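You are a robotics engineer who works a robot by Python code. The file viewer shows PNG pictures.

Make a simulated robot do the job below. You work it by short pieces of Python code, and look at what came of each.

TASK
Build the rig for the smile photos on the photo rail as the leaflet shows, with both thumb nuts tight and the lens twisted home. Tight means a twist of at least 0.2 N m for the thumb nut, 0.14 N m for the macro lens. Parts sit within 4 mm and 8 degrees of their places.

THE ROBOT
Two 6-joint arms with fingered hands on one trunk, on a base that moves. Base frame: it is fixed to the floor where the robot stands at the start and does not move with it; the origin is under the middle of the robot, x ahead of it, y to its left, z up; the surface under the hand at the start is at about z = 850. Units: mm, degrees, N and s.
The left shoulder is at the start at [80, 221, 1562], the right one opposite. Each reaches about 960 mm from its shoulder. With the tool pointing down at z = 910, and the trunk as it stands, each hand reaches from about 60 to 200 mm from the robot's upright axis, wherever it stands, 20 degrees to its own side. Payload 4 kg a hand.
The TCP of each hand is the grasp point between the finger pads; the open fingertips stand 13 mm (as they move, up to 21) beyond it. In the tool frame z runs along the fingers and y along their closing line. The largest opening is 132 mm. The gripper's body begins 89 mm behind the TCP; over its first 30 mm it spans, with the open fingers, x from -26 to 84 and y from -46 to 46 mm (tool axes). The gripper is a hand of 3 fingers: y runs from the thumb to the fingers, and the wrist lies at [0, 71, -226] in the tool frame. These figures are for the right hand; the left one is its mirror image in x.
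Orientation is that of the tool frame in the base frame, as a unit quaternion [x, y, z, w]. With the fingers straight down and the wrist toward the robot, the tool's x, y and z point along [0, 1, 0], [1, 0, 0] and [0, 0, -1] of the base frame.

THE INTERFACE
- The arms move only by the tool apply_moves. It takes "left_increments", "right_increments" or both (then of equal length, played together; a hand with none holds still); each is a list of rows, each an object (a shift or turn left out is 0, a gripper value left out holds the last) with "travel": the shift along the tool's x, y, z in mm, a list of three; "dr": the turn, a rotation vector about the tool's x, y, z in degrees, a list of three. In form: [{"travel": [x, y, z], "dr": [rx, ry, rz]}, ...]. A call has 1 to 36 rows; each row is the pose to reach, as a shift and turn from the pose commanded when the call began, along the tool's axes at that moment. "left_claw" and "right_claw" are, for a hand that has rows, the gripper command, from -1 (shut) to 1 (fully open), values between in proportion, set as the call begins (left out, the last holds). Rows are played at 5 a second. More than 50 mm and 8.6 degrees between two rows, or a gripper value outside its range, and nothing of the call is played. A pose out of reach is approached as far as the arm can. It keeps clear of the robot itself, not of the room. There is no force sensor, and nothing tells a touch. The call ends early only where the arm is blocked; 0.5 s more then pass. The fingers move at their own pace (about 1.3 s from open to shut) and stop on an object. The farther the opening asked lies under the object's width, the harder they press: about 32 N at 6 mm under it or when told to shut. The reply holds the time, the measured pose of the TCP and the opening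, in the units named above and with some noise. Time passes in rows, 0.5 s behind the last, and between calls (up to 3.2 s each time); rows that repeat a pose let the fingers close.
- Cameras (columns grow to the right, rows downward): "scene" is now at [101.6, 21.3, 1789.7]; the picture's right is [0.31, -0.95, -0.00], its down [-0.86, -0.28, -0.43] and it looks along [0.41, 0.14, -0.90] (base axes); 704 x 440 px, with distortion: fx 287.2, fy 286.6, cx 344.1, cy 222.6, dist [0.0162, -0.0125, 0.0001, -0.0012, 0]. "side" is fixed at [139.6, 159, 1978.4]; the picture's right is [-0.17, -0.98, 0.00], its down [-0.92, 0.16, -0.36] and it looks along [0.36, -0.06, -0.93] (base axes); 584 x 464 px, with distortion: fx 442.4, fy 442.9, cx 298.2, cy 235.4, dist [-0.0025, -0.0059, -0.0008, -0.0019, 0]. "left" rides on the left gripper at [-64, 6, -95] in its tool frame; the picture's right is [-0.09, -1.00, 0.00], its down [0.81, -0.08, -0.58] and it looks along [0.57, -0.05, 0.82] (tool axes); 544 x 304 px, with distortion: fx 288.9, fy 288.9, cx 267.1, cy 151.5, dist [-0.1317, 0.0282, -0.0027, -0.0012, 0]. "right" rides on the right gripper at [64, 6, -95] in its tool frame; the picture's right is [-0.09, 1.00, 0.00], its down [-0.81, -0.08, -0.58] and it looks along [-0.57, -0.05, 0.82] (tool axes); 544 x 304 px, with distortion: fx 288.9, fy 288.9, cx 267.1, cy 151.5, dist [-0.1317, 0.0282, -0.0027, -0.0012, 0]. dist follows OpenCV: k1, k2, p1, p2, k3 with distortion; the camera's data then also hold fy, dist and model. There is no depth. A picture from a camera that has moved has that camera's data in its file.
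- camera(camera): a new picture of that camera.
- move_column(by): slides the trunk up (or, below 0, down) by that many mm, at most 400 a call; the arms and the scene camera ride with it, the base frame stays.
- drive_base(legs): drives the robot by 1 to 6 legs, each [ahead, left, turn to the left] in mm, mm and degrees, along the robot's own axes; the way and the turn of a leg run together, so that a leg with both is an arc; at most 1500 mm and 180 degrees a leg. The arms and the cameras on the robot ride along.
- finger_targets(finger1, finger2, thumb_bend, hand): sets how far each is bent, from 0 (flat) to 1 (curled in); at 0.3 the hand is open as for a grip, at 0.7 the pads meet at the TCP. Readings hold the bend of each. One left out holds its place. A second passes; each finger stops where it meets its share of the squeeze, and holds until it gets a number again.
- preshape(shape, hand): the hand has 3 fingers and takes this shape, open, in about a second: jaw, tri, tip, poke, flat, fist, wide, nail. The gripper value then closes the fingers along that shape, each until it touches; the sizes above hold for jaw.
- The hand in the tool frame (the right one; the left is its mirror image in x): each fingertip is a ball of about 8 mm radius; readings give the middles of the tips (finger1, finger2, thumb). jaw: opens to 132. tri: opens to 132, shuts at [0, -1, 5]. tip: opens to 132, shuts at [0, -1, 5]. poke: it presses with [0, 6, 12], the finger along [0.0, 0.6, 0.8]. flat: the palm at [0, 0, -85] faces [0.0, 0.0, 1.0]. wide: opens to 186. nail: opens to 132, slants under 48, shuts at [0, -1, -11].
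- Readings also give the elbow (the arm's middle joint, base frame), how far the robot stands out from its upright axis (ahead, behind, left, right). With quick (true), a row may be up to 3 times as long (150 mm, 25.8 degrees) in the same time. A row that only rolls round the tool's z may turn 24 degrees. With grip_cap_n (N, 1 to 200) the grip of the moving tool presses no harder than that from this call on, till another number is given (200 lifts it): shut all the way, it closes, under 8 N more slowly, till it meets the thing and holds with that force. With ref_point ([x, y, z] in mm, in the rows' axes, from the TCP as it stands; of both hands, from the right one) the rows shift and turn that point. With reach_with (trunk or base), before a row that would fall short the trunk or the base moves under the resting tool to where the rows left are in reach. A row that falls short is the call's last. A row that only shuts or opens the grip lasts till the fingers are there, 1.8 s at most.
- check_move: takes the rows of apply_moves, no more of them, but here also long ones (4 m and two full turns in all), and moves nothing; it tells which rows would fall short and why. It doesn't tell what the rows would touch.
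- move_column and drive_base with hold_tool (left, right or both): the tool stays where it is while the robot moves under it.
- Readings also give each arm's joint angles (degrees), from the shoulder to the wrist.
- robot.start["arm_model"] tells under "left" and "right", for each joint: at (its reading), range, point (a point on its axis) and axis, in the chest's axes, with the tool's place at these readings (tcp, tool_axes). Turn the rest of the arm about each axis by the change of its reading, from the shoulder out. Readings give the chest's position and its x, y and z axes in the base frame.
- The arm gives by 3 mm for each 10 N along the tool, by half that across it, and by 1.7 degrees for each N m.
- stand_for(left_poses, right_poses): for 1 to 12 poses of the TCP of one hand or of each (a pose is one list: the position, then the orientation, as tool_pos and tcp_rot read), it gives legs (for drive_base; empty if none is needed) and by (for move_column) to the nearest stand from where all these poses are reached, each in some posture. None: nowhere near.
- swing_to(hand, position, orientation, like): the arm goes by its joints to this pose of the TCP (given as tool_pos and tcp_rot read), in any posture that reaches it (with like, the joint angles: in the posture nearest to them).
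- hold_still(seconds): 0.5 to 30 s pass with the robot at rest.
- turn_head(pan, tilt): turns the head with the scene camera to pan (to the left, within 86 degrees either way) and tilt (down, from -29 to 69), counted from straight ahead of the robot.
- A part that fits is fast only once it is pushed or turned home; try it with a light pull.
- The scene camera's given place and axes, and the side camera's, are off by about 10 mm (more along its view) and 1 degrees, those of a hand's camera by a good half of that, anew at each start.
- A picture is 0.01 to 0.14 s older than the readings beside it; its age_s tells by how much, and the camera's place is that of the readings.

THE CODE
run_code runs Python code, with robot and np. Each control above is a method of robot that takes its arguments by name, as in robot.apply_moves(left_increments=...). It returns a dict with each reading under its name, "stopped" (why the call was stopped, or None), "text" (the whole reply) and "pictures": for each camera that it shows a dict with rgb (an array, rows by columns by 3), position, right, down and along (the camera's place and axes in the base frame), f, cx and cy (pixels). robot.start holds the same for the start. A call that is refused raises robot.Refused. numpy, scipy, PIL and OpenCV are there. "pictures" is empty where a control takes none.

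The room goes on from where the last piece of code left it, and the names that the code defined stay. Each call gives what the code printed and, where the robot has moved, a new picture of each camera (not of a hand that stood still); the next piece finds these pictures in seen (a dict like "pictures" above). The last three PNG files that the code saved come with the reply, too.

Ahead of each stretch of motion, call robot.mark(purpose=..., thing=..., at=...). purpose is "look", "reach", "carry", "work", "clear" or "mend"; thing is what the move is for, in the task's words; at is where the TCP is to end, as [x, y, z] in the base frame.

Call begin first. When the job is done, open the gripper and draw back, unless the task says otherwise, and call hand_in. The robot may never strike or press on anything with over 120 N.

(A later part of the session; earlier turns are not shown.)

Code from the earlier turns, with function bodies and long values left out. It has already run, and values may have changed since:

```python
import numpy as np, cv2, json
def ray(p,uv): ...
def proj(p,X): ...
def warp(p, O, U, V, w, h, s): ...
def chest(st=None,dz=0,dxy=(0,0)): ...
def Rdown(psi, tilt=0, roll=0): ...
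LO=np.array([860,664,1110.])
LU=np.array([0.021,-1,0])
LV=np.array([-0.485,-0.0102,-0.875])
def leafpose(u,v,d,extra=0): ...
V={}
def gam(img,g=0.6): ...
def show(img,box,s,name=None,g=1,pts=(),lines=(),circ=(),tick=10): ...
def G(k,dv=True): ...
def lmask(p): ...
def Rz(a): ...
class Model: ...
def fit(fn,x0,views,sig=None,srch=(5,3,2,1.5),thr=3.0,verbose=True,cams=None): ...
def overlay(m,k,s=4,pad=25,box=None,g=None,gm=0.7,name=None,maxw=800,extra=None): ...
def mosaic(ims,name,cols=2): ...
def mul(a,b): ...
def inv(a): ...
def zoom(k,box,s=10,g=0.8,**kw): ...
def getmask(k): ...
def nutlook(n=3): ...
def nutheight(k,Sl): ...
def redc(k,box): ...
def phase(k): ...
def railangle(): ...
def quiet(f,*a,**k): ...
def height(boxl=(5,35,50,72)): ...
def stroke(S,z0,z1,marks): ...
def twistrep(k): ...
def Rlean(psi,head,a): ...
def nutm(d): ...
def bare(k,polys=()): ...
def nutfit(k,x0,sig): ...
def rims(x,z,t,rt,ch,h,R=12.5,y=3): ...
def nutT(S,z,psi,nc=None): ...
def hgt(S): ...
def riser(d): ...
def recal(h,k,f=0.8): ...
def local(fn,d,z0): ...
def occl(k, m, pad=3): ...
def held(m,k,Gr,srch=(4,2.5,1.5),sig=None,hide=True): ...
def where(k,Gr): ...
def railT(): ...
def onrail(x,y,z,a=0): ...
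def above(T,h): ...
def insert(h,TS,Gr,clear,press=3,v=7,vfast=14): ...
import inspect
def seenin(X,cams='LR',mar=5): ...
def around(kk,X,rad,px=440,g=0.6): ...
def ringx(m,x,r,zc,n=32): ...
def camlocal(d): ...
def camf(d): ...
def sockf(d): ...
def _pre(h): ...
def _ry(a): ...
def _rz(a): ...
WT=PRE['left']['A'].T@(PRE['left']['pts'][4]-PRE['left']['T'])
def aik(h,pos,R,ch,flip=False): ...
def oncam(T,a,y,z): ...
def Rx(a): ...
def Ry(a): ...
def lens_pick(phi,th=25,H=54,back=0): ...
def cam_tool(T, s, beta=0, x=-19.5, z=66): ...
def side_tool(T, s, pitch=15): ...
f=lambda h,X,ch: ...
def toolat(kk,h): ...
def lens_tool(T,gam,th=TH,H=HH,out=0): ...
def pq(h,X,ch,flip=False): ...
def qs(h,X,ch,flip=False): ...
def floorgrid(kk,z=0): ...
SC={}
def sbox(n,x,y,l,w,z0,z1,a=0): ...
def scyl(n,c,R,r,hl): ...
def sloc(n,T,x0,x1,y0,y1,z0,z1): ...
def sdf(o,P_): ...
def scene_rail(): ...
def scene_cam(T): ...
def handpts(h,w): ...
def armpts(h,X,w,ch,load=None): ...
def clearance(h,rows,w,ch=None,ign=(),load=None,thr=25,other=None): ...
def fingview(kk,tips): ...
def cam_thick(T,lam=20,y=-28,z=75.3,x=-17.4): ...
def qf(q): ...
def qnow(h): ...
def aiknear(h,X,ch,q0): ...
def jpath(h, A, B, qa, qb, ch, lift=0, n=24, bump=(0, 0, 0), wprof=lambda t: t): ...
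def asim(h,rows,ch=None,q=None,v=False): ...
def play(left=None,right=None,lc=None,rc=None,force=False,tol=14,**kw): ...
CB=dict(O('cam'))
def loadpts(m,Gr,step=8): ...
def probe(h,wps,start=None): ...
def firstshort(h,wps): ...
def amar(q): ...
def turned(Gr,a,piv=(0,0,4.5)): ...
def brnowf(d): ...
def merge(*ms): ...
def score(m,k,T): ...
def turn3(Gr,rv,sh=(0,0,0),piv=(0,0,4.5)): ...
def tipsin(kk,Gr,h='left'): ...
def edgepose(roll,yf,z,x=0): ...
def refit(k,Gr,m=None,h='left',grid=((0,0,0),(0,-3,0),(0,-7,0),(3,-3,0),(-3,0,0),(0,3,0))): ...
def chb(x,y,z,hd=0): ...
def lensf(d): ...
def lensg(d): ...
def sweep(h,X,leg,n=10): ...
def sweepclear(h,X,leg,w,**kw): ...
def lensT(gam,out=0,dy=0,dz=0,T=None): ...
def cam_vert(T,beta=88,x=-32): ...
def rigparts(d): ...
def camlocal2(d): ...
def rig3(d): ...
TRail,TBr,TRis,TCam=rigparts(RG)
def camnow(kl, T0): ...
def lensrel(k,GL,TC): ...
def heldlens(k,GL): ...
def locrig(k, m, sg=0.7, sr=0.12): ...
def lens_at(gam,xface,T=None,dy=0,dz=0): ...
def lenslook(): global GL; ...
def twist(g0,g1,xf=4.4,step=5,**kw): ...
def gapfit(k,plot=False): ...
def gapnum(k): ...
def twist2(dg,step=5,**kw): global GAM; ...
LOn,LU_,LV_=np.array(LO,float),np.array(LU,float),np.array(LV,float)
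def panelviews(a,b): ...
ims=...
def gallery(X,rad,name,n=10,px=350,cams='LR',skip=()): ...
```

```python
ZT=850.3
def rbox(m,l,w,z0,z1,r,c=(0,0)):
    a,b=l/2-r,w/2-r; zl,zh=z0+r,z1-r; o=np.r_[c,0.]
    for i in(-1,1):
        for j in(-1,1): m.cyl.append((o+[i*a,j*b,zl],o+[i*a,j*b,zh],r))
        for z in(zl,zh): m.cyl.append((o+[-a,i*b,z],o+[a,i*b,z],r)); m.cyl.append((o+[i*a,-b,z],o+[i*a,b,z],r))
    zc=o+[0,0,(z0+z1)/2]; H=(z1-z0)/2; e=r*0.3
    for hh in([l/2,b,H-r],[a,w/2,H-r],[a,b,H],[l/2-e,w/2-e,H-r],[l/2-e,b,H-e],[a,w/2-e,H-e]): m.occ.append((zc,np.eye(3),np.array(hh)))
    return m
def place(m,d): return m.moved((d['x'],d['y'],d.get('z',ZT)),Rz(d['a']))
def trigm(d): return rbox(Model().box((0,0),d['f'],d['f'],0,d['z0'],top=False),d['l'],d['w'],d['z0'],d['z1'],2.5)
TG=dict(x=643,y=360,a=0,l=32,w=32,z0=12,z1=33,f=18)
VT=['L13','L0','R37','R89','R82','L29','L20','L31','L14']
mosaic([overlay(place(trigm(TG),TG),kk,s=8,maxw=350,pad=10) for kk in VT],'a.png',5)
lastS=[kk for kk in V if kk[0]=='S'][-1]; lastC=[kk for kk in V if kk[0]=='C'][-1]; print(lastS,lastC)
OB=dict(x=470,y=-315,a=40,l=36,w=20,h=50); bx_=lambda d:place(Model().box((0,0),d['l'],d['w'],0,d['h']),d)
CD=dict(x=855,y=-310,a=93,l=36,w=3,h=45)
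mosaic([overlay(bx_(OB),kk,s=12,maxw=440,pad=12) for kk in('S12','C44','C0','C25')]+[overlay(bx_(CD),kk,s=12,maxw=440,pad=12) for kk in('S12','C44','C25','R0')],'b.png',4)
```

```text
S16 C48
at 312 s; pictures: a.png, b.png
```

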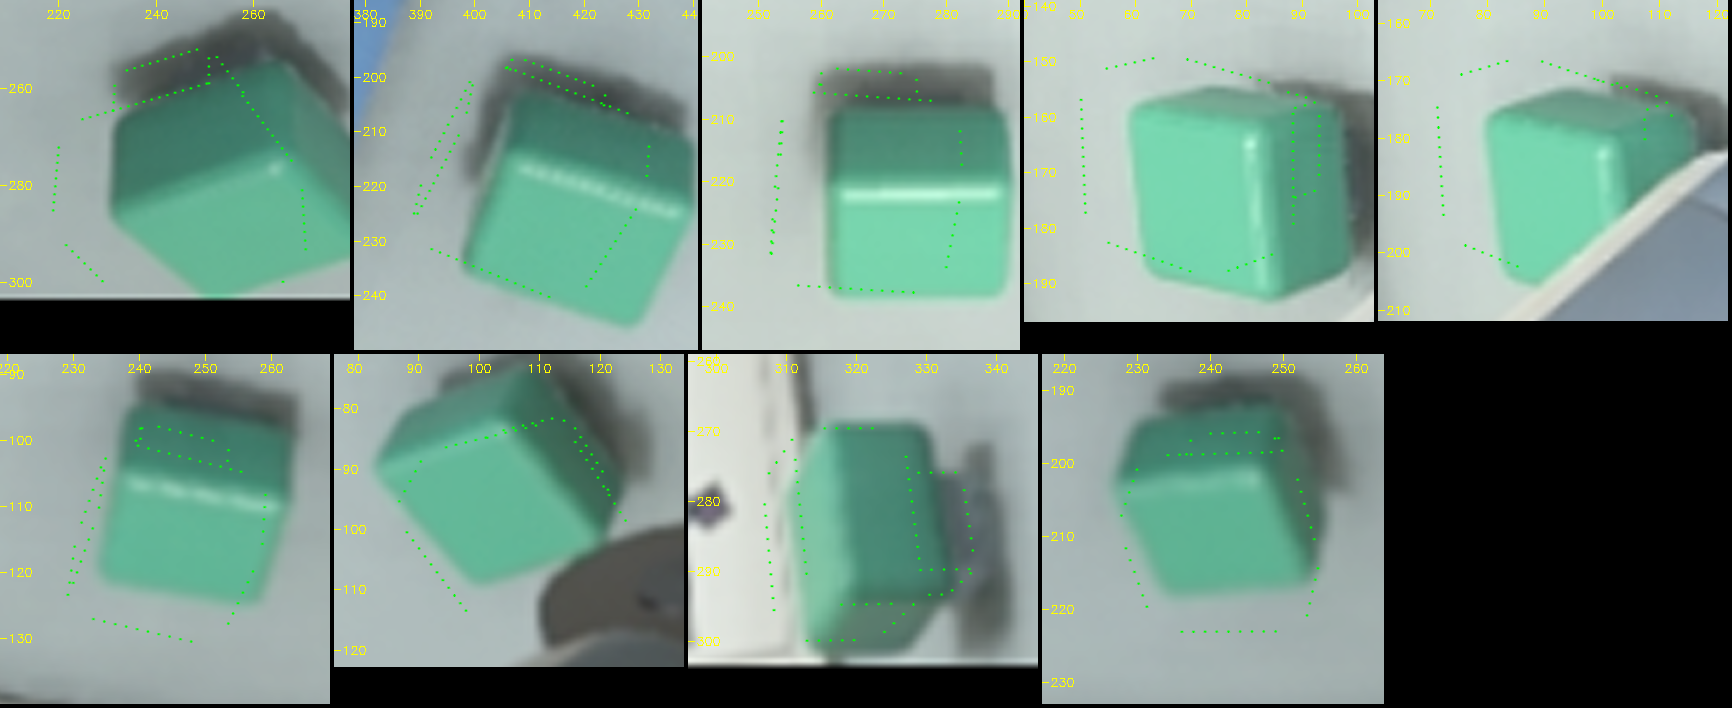

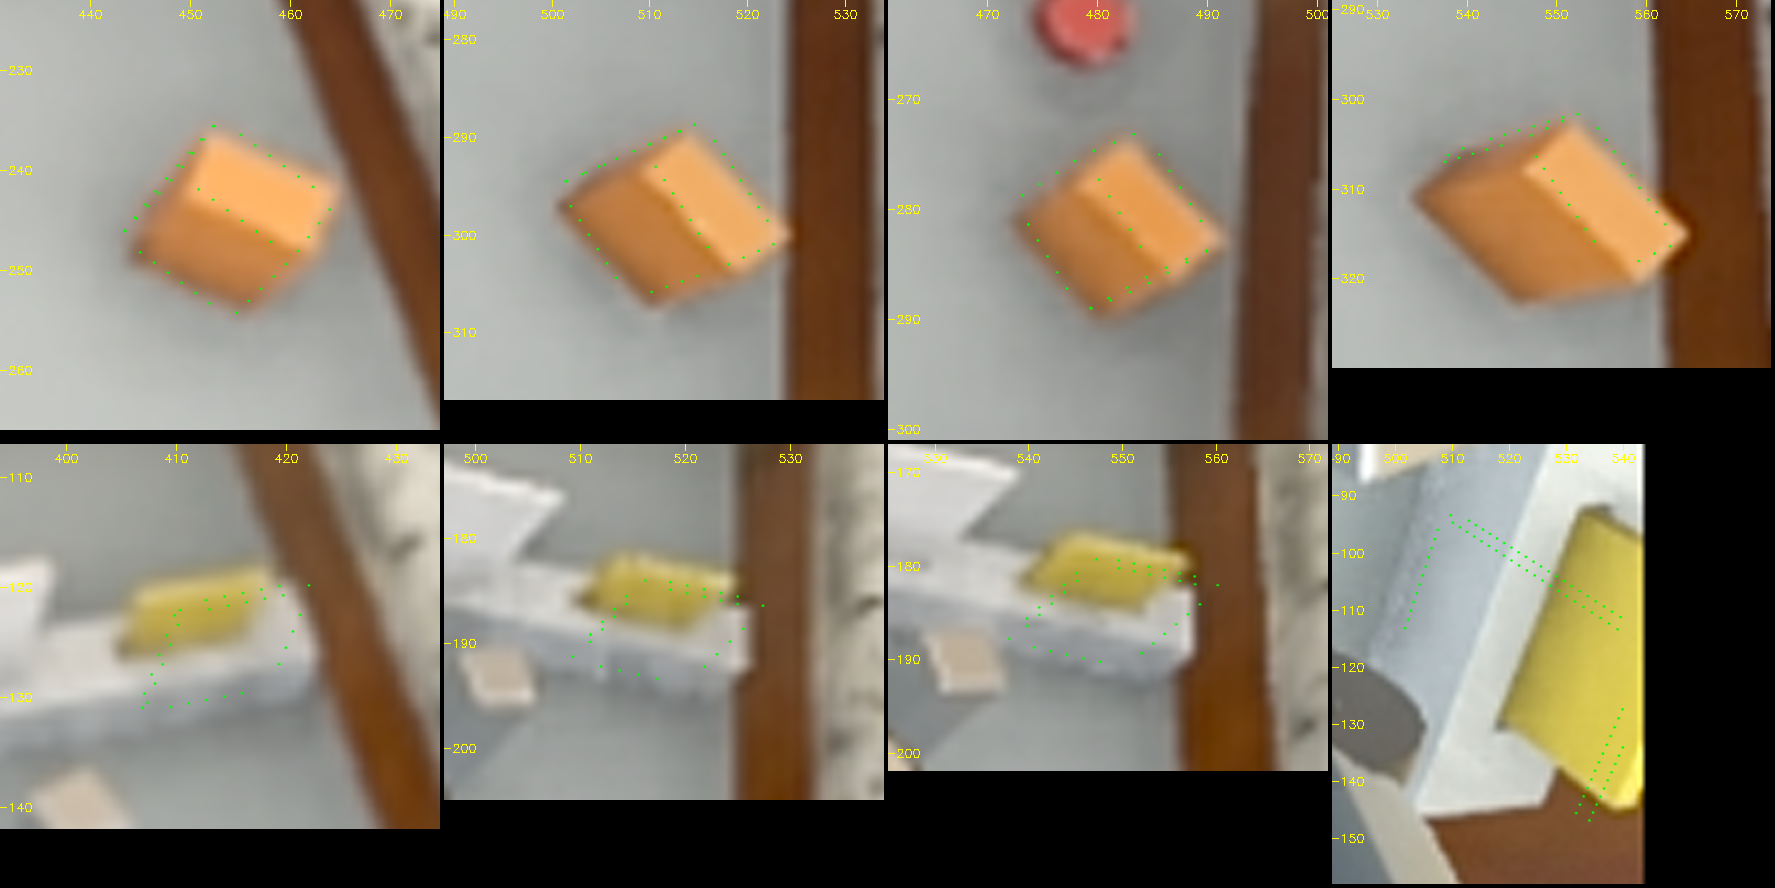

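```python
TG.update(x=634,y=362,a=8,z0=9.5,z1=30)
TG=fit(lambda d:place(trigm(d),d),TG,VT,sig=dict(f=0.3,z0=2,z1=3,l=3,w=3),srch=(6,4,2.5,1.5),thr=6)
mosaic([overlay(place(trigm(TG),TG),kk,s=8,maxw=350,pad=10) for kk in VT],'a.png',5)
VO=['S12','S16','C44','C0','C5','C48']
OB=fit(bx_,OB,VO,sig=dict(l=0.5,w=0.5,h=4),srch=(3,2,1.5))
def rackcard(d):
    m=Model().box((0,0),d['l'],d['w'],d['zr'],d['h'],bot=True); return place(m,d)
CD=dict(x=865,y=-304,a=93,l=38,w=3.5,h=44,zr=16)
CD=fit(rackcard,CD,['S12','C44','C25','R0','C48'],sig=dict(l=1,w=0.5,h=4,zr=3),srch=(4,3,2,1.5),thr=6)
mosaic([overlay(bx_(OB),kk,s=12,maxw=440,pad=12) for kk in('S12','C44','C0','C48')]+[overlay(rackcard(CD),kk,s=12,maxw=440,pad=12) for kk in('S12','C44','C25','R0')],'b.png',4)
def onplane(kk,uv,T,ax,val):
    g=G(kk); o=inv(T); p_=o[0]+o[1]@g['position']; d_=o[1]@np.ravel(ray(g,np.array([uv],float))); return (p_+d_*(val-p_[ax])/d_[ax]).round(1)
for uv in((268,76),(262.5,131),(235.5,230),(199.5,230),(190,70),(352,82),(185,133),(190,219)): print(uv,onplane('L31',uv,TCam,0,CB['xb']))
```

```text
x=632.81(0.14) y=363.17(0.14) a=6.42(0.70) l=33.29(0.29) w=33.16(0.32) z0=9.96(0.26) z1=30.49(0.22) f=17.90(0.27) | n {'L13': (40, 48), 'L0': (43, 43), 'R37': (36, 39), 'R89': (41, 45), 'R82': (18, 18), 'L29': (39, 41), 'L20': (32, 32), 'L31': (32, 42), 'L14': (27, 29)} med 0.31
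x=467.84(0.65) y=-315.43(0.74) a=52.21(2.49) l=36.01(0.44) w=20.02(0.46) h=50.68(1.81) | n {'S12': (29, 30), 'C44': (30, 30), 'C0': (29, 29)} med 0.16
x=862.90(1.89) y=-302.02(1.11) a=93.12(1.50) l=37.51(0.65) w=3.23(0.46) h=44.49(2.33) zr=16.70(1.84) | n {'S12': (21, 21), 'C44': (21, 21), 'C25': (27, 27), 'R0': (26, 26), 'C48': (24, 24)} med 0.29
(268, 76) [-42.8 -66.   51.9]
(262.5, 131) [-42.8 -37.2  52. ]
(235.5, 230) [-42.8  39.6  63.5]
(199.5, 230) [-42.8  41.3  87.2]
(190, 70) [-42.8 -66.4  86.4]
(352, 82) [-42.8 -66.6  12.9]
(185, 133) [-42.8 -33.4  90.7]
(190, 219) [-42.8  30.8  92.6]
at 312 s; pictures: a.png, b.png
```

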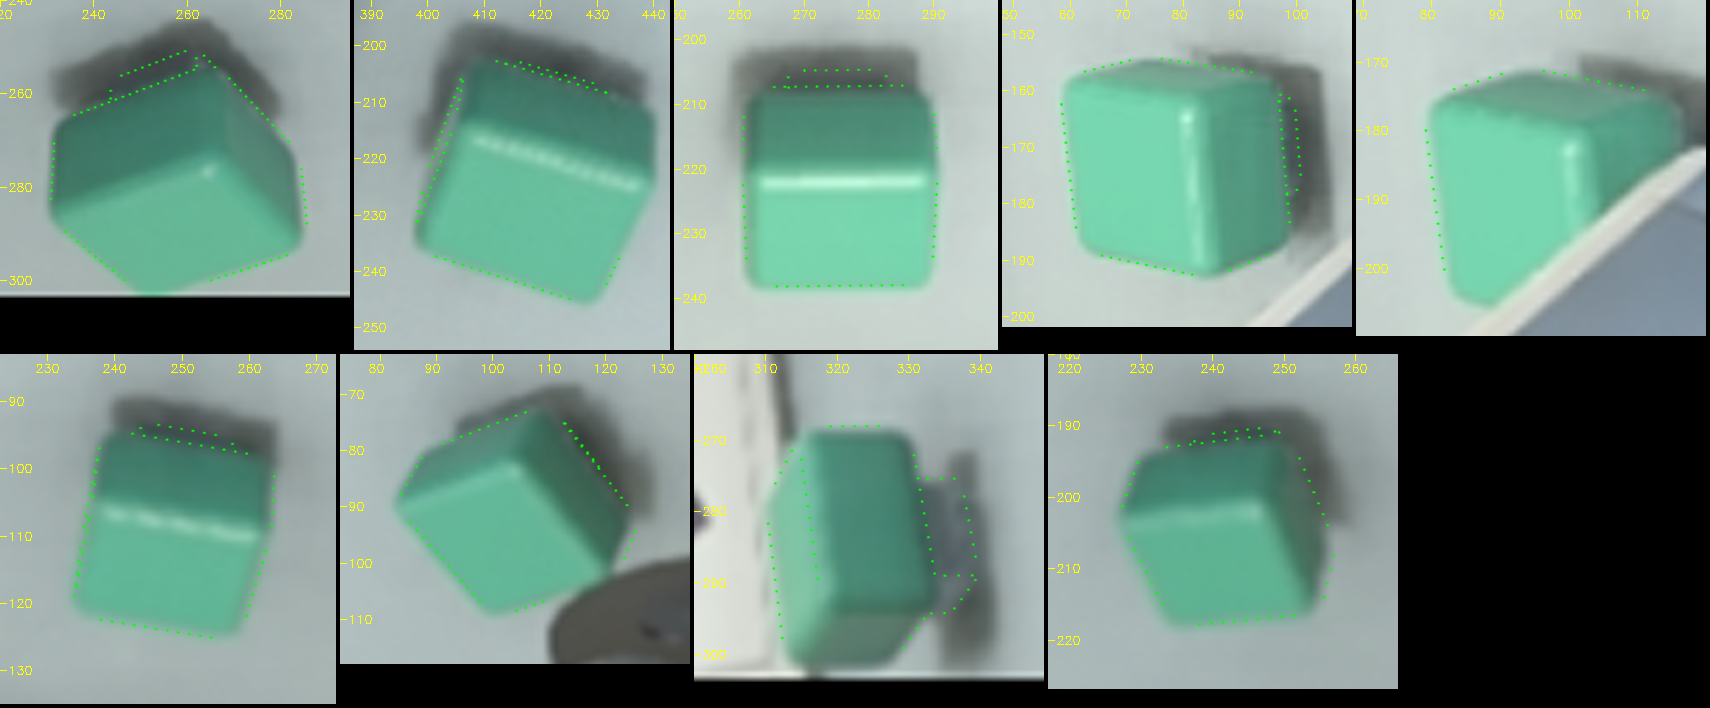

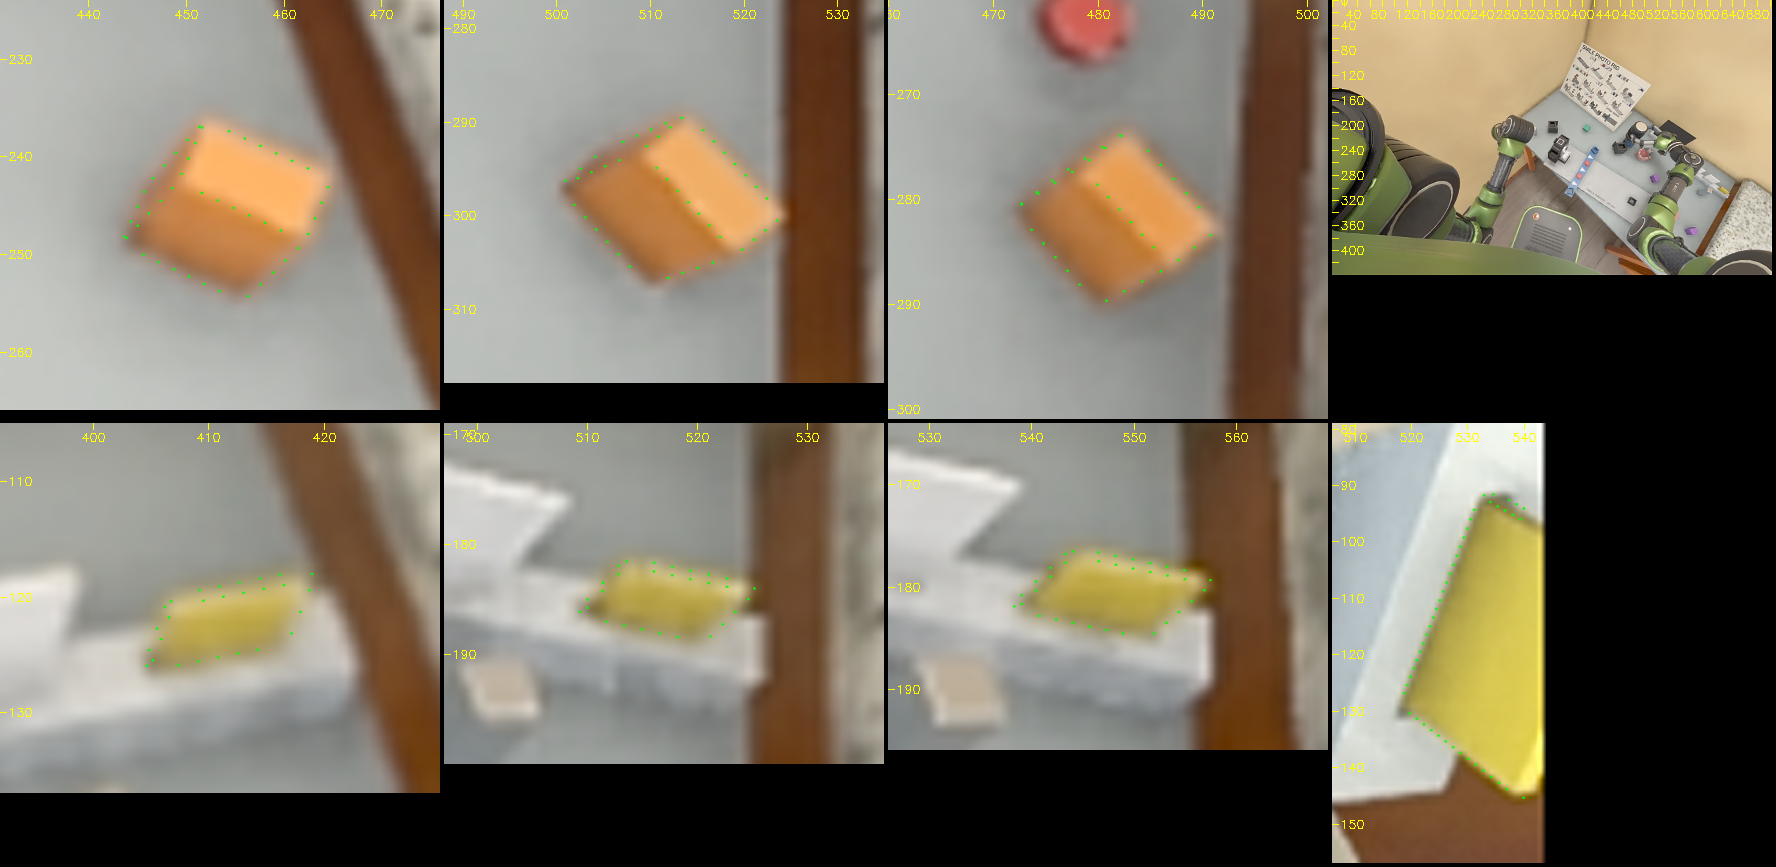

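```python
def scmodel(n):
    t,c,R,hh=SC[n]; return Model().box((0,0),2*hh[0],2*hh[1],-hh[2],hh[2],occ=False).moved(c,R)
ims=[]
for kk,box in(('R0',(0,150,544,304)),('S12',(400,90,520,300)),('C44',(500,140,600,370)),('R5',(0,0,160,304))):
    g=G(kk); ln=[]
    for z_,col in((922,(0,255,0)),(882,(255,0,0))):
        t,c,R,hh=SC['counter']; P_=np.array([c+R@[x_,hh[1],0] for x_ in np.linspace(-hh[0],hh[0],20)]); P_[:,2]=z_; P_=proj(g,P_); ln+=[(a,b,col) for a,b in zip(P_[:-1],P_[1:])]
    ims.append(show(V[kk]['rgb'],box,3.2 if kk[0]!='R' else 2.4,lines=ln,tick=20))
mosaic([ims[0]],'a.png',1); mosaic(ims[1:],'b.png',3)
def gripT(yaw,ztip,lean=0,x=0,y=0):
    # tool pose in the part's frame: fingers toward heading yaw, tip centres at height ztip; lean>0 tips the wrist toward tool +x
    R=Rdown(yaw)@Ry(-lean); return np.array([x,y,ztip],float)-4.5*R[:,2],R
def cands(h,Tp,Tds,grips,ch=None,up=40,mn=3):
    ch=ch or chest()
    for gname,Gt in grips.items():
        Xp=mul(Tp,Gt); qp=aik(h,*Xp,ch); mp=min(amar(qp),amar(aik(h,*above(Xp,up),ch)))
        s='%-10s pick %s m%d |'%(gname,None if qp is None else qp.round().astype(int).tolist(),mp)
        for dn,Td in Tds.items():
            Xd=mul(Td,Gt); qd=aik(h,*Xd,ch); md=min(amar(qd),amar(aik(h,*above(Xd,up),ch)))
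            if md>=mn-8: s+=' %s %s m%d;'%(dn,qd.round().astype(int).tolist(),md)
        print(s)
print(gripT(0,0,25)[1].round(2), gripT(0,0,25)[1]@WT)
TOB=(np.array([OB['x'],OB['y'],ZT]),Rz(OB['a'])); TCD=(np.array([CD['x'],CD['y'],ZT+2]),Rz(CD['a'])); TTG=(np.array([TG['x'],TG['y'],ZT]),Rz(TG['a']))
loc=lambda T,x,y,z,a=0:mul(T,(np.array([x,y,z],float),Rz(a)))
print('battery'); cands('right',TOB,{a:loc(TCam,-19.4,-51.5,52,a) for a in(0,180)},{str(y_):gripT(y_,45) for y_ in(0,90,180,270)})
print('card'); cands('right',TCD,{a:loc(TCam,-19.4,42,73,a) for a in(0,180)},{'%d/%d'%(90,l_):gripT(90,37,l_) for l_ in(-25,0,15,25)})
print('trigger'); cands('left',TTG,{a:loc(TCam,-19.2,0,105,a) for a in(0,90,180,270)},{str(y_):gripT(y_,20) for y_ in(90,180,270)})
```

```text
[[ 0.    1.    0.  ]
 [ 0.91  0.   -0.42]
 [-0.42  0.   -0.91]] [ 70.79  95.33 204.44]
battery
0          pick [60, -9, 100, -40, -96, -85] m13 | 0 [-39, 3, 108, 22, -77, 147] m22;
90         pick [74, -20, 110, 6, -50, 171] m0 | 180 [-53, 7, 103, -37, -92, -119] m17;
180        pick [85, -7, 99, 39, -102, 78] m7 | 180 [-39, 3, 108, 22, -77, 147] m22;
270        pick [72, 2, 89, -3, -131, -6] m-22 | 0 [-53, 7, 103, -37, -92, -119] m17;
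card
90/-25     pick [42, 38, 30, -21, -24, 172] m0 | 180 [-47, 27, 74, -46, -97, -133] m13;
90/0       pick None m-99 | 180 [-42, 14, 97, -33, -87, -127] m23;
90/15      pick None m-99 | 180 [-37, 6, 105, -24, -76, -122] m33;
90/25      pick None m-99 | 180 [-34, 1, 109, -18, -67, -120] m33;
trigger
90         pick None m-99 | 90 [-11, 5, 110, 44, -113, 103] m-2; 180 [-22, -5, 122, -4, -77, -175] m-3;
180        pick [-23, 34, 39, 1, -32, 179] m-7 | 0 [-11, 5, 110, 44, -113, 103] m-2; 90 [-22, -5, 122, -4, -77, -175] m-3;
270        pick None m-99 | 0 [-22, -5, 122, -4, -77, -175] m-3; 270 [-11, 5, 110, 44, -113, 103] m-2;
at 312 s; pictures: a.png, b.png
```

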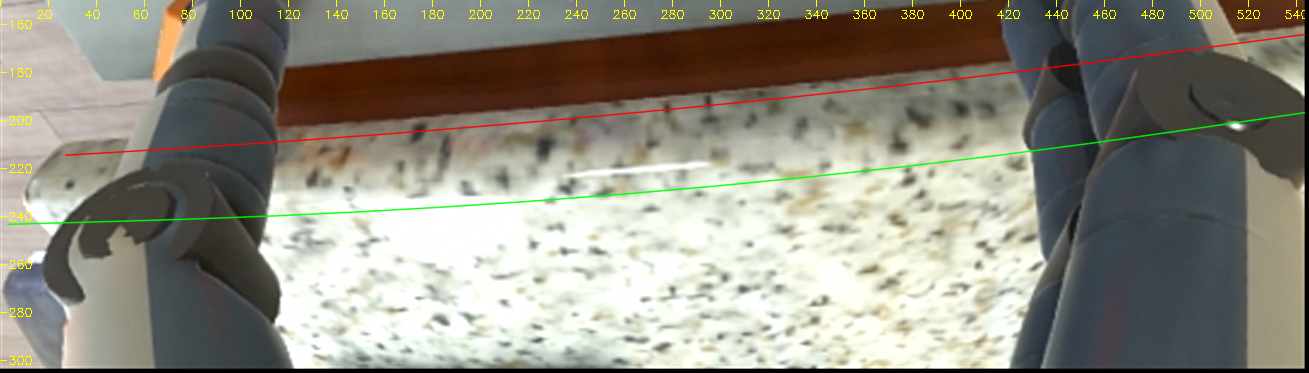

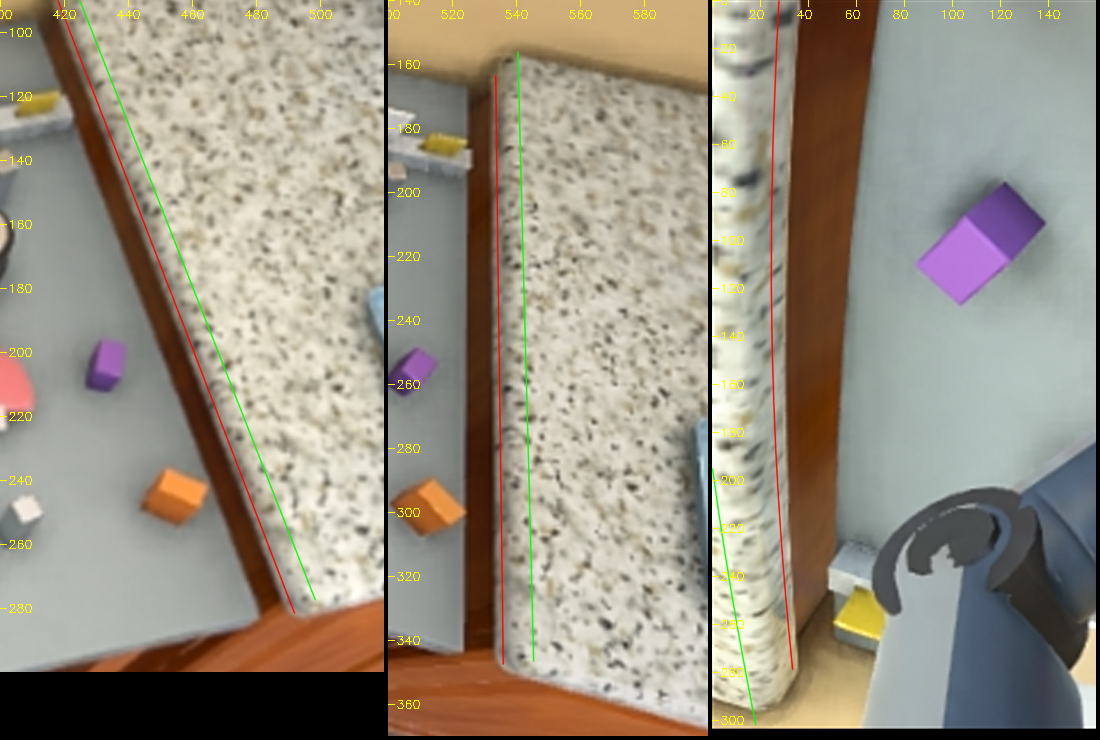

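```python
import inspect
from PIL import Image
import cv2
a=robot.camera(camera='side')['pictures']['side']['rgb']; b=robot.camera(camera='scene')['pictures']['scene']['rgb']
Image.fromarray(cv2.resize(a,None,fx=2.5,fy=2.5,interpolation=cv2.INTER_CUBIC)).save('side_now.png')
Image.fromarray(cv2.resize(b,None,fx=2.2,fy=2.2,interpolation=cv2.INTER_CUBIC)).save('scene_now.png')
```

```text
at 312 s; pictures: side_now.png, scene_now.png
```

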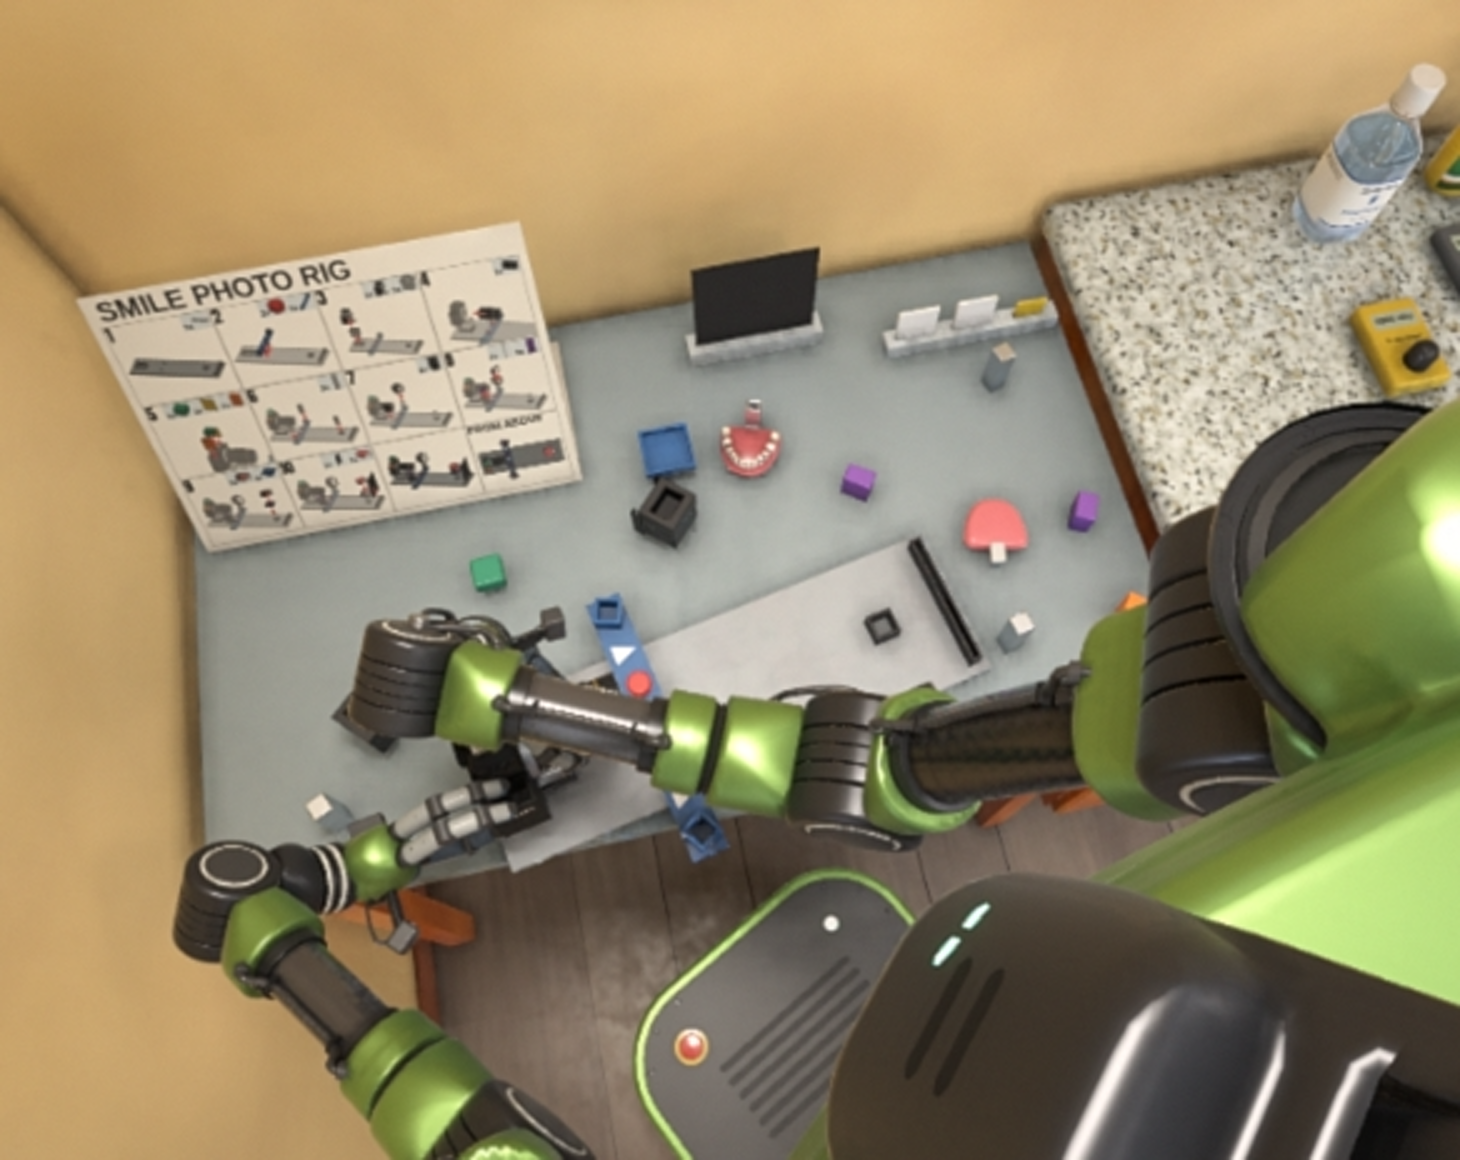

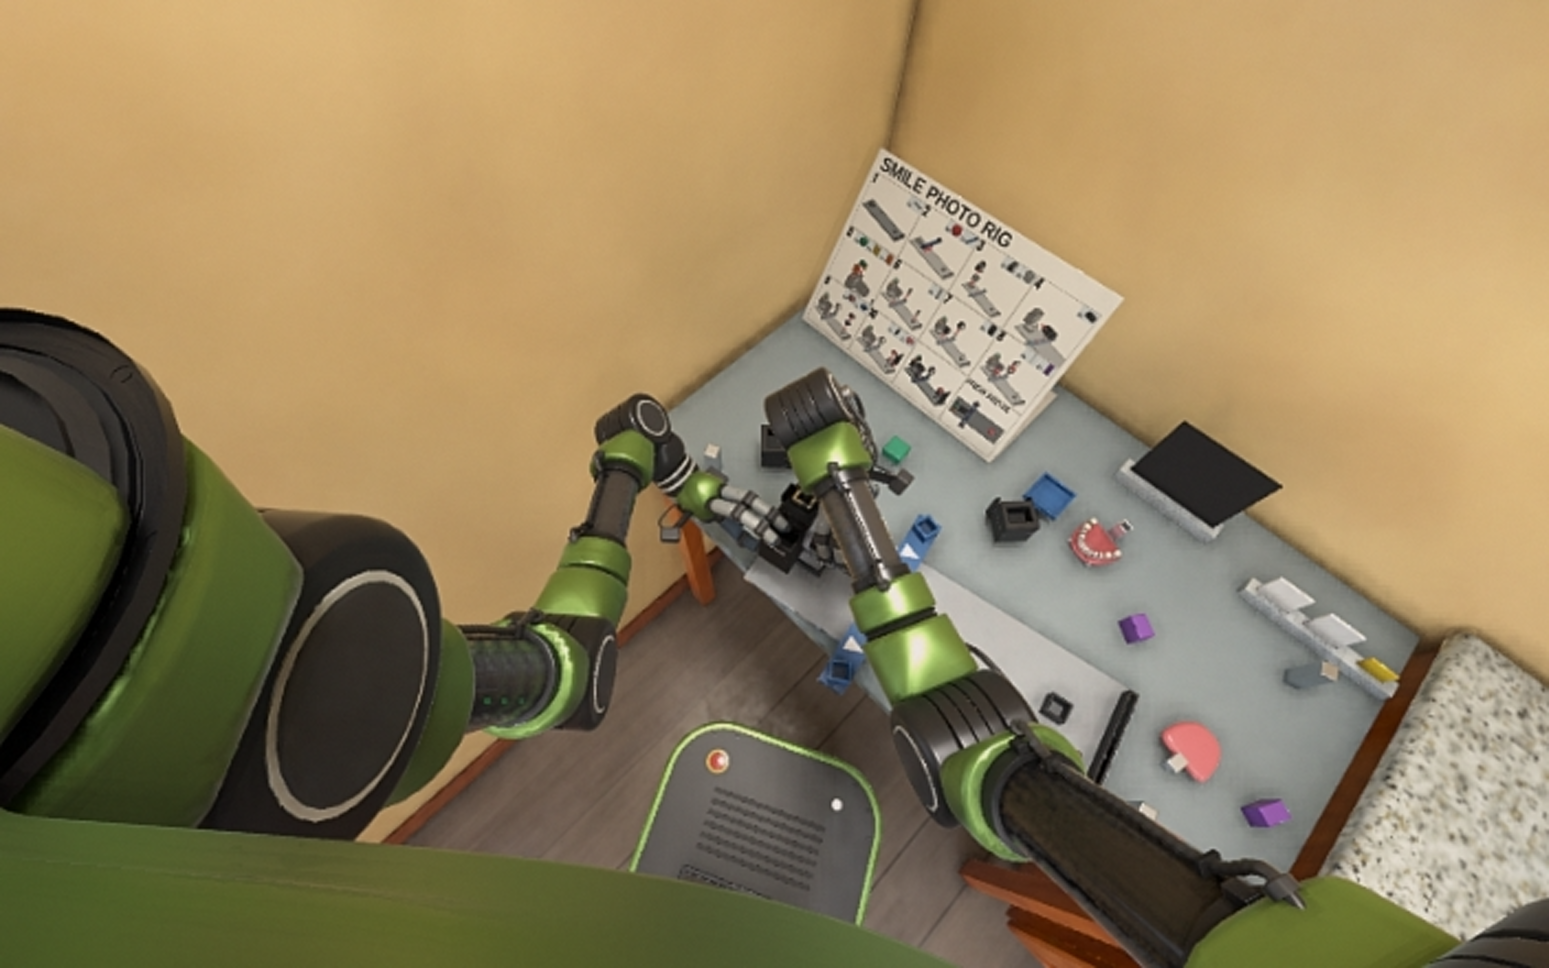

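```python
print(seenin([800,450,980],'LRC'))
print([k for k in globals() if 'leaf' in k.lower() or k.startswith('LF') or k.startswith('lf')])
import glob,os
print(sorted(glob.glob('*.png'),key=os.path.getmtime)[:200])
```

```text
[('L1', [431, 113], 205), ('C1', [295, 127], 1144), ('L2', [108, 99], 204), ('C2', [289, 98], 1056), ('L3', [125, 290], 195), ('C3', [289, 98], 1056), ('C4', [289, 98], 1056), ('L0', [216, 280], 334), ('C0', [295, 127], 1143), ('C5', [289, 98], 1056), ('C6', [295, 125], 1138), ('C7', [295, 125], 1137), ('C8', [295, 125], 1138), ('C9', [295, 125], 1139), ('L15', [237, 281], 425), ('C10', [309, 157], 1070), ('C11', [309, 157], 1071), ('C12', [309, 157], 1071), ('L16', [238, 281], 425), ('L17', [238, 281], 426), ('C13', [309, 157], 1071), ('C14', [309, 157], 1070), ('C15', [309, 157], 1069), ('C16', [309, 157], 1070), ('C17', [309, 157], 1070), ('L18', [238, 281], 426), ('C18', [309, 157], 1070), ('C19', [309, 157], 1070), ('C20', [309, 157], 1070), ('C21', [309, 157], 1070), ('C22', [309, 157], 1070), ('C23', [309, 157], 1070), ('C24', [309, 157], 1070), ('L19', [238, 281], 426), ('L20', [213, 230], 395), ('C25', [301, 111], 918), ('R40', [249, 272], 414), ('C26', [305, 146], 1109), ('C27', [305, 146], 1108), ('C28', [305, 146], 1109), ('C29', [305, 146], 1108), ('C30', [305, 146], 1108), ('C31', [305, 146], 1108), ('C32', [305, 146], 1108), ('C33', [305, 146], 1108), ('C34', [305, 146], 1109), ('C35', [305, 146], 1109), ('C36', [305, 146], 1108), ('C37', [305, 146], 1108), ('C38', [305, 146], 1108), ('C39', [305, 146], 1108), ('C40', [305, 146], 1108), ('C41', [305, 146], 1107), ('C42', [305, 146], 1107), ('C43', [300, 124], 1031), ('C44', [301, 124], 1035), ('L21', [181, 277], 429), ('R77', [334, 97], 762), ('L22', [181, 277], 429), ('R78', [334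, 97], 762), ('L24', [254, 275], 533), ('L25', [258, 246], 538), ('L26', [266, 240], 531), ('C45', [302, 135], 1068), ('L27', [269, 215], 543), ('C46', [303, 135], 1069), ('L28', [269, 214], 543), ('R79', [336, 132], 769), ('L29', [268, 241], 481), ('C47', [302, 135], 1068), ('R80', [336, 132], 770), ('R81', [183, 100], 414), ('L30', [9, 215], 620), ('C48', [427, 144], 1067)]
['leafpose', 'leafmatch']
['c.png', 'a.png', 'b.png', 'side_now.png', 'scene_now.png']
at 312 s; pictures: none, as the robot has not moved
```

```python
for k in ['L1','L2','L3']:
    Image.fromarray(cv2.resize(V[k]['rgb'],None,fx=3.2,fy=3.2,interpolation=cv2.INTER_CUBIC)).save(k+'.png')
```

```text
at 312 s; pictures: L1.png, L2.png, L3.png
```

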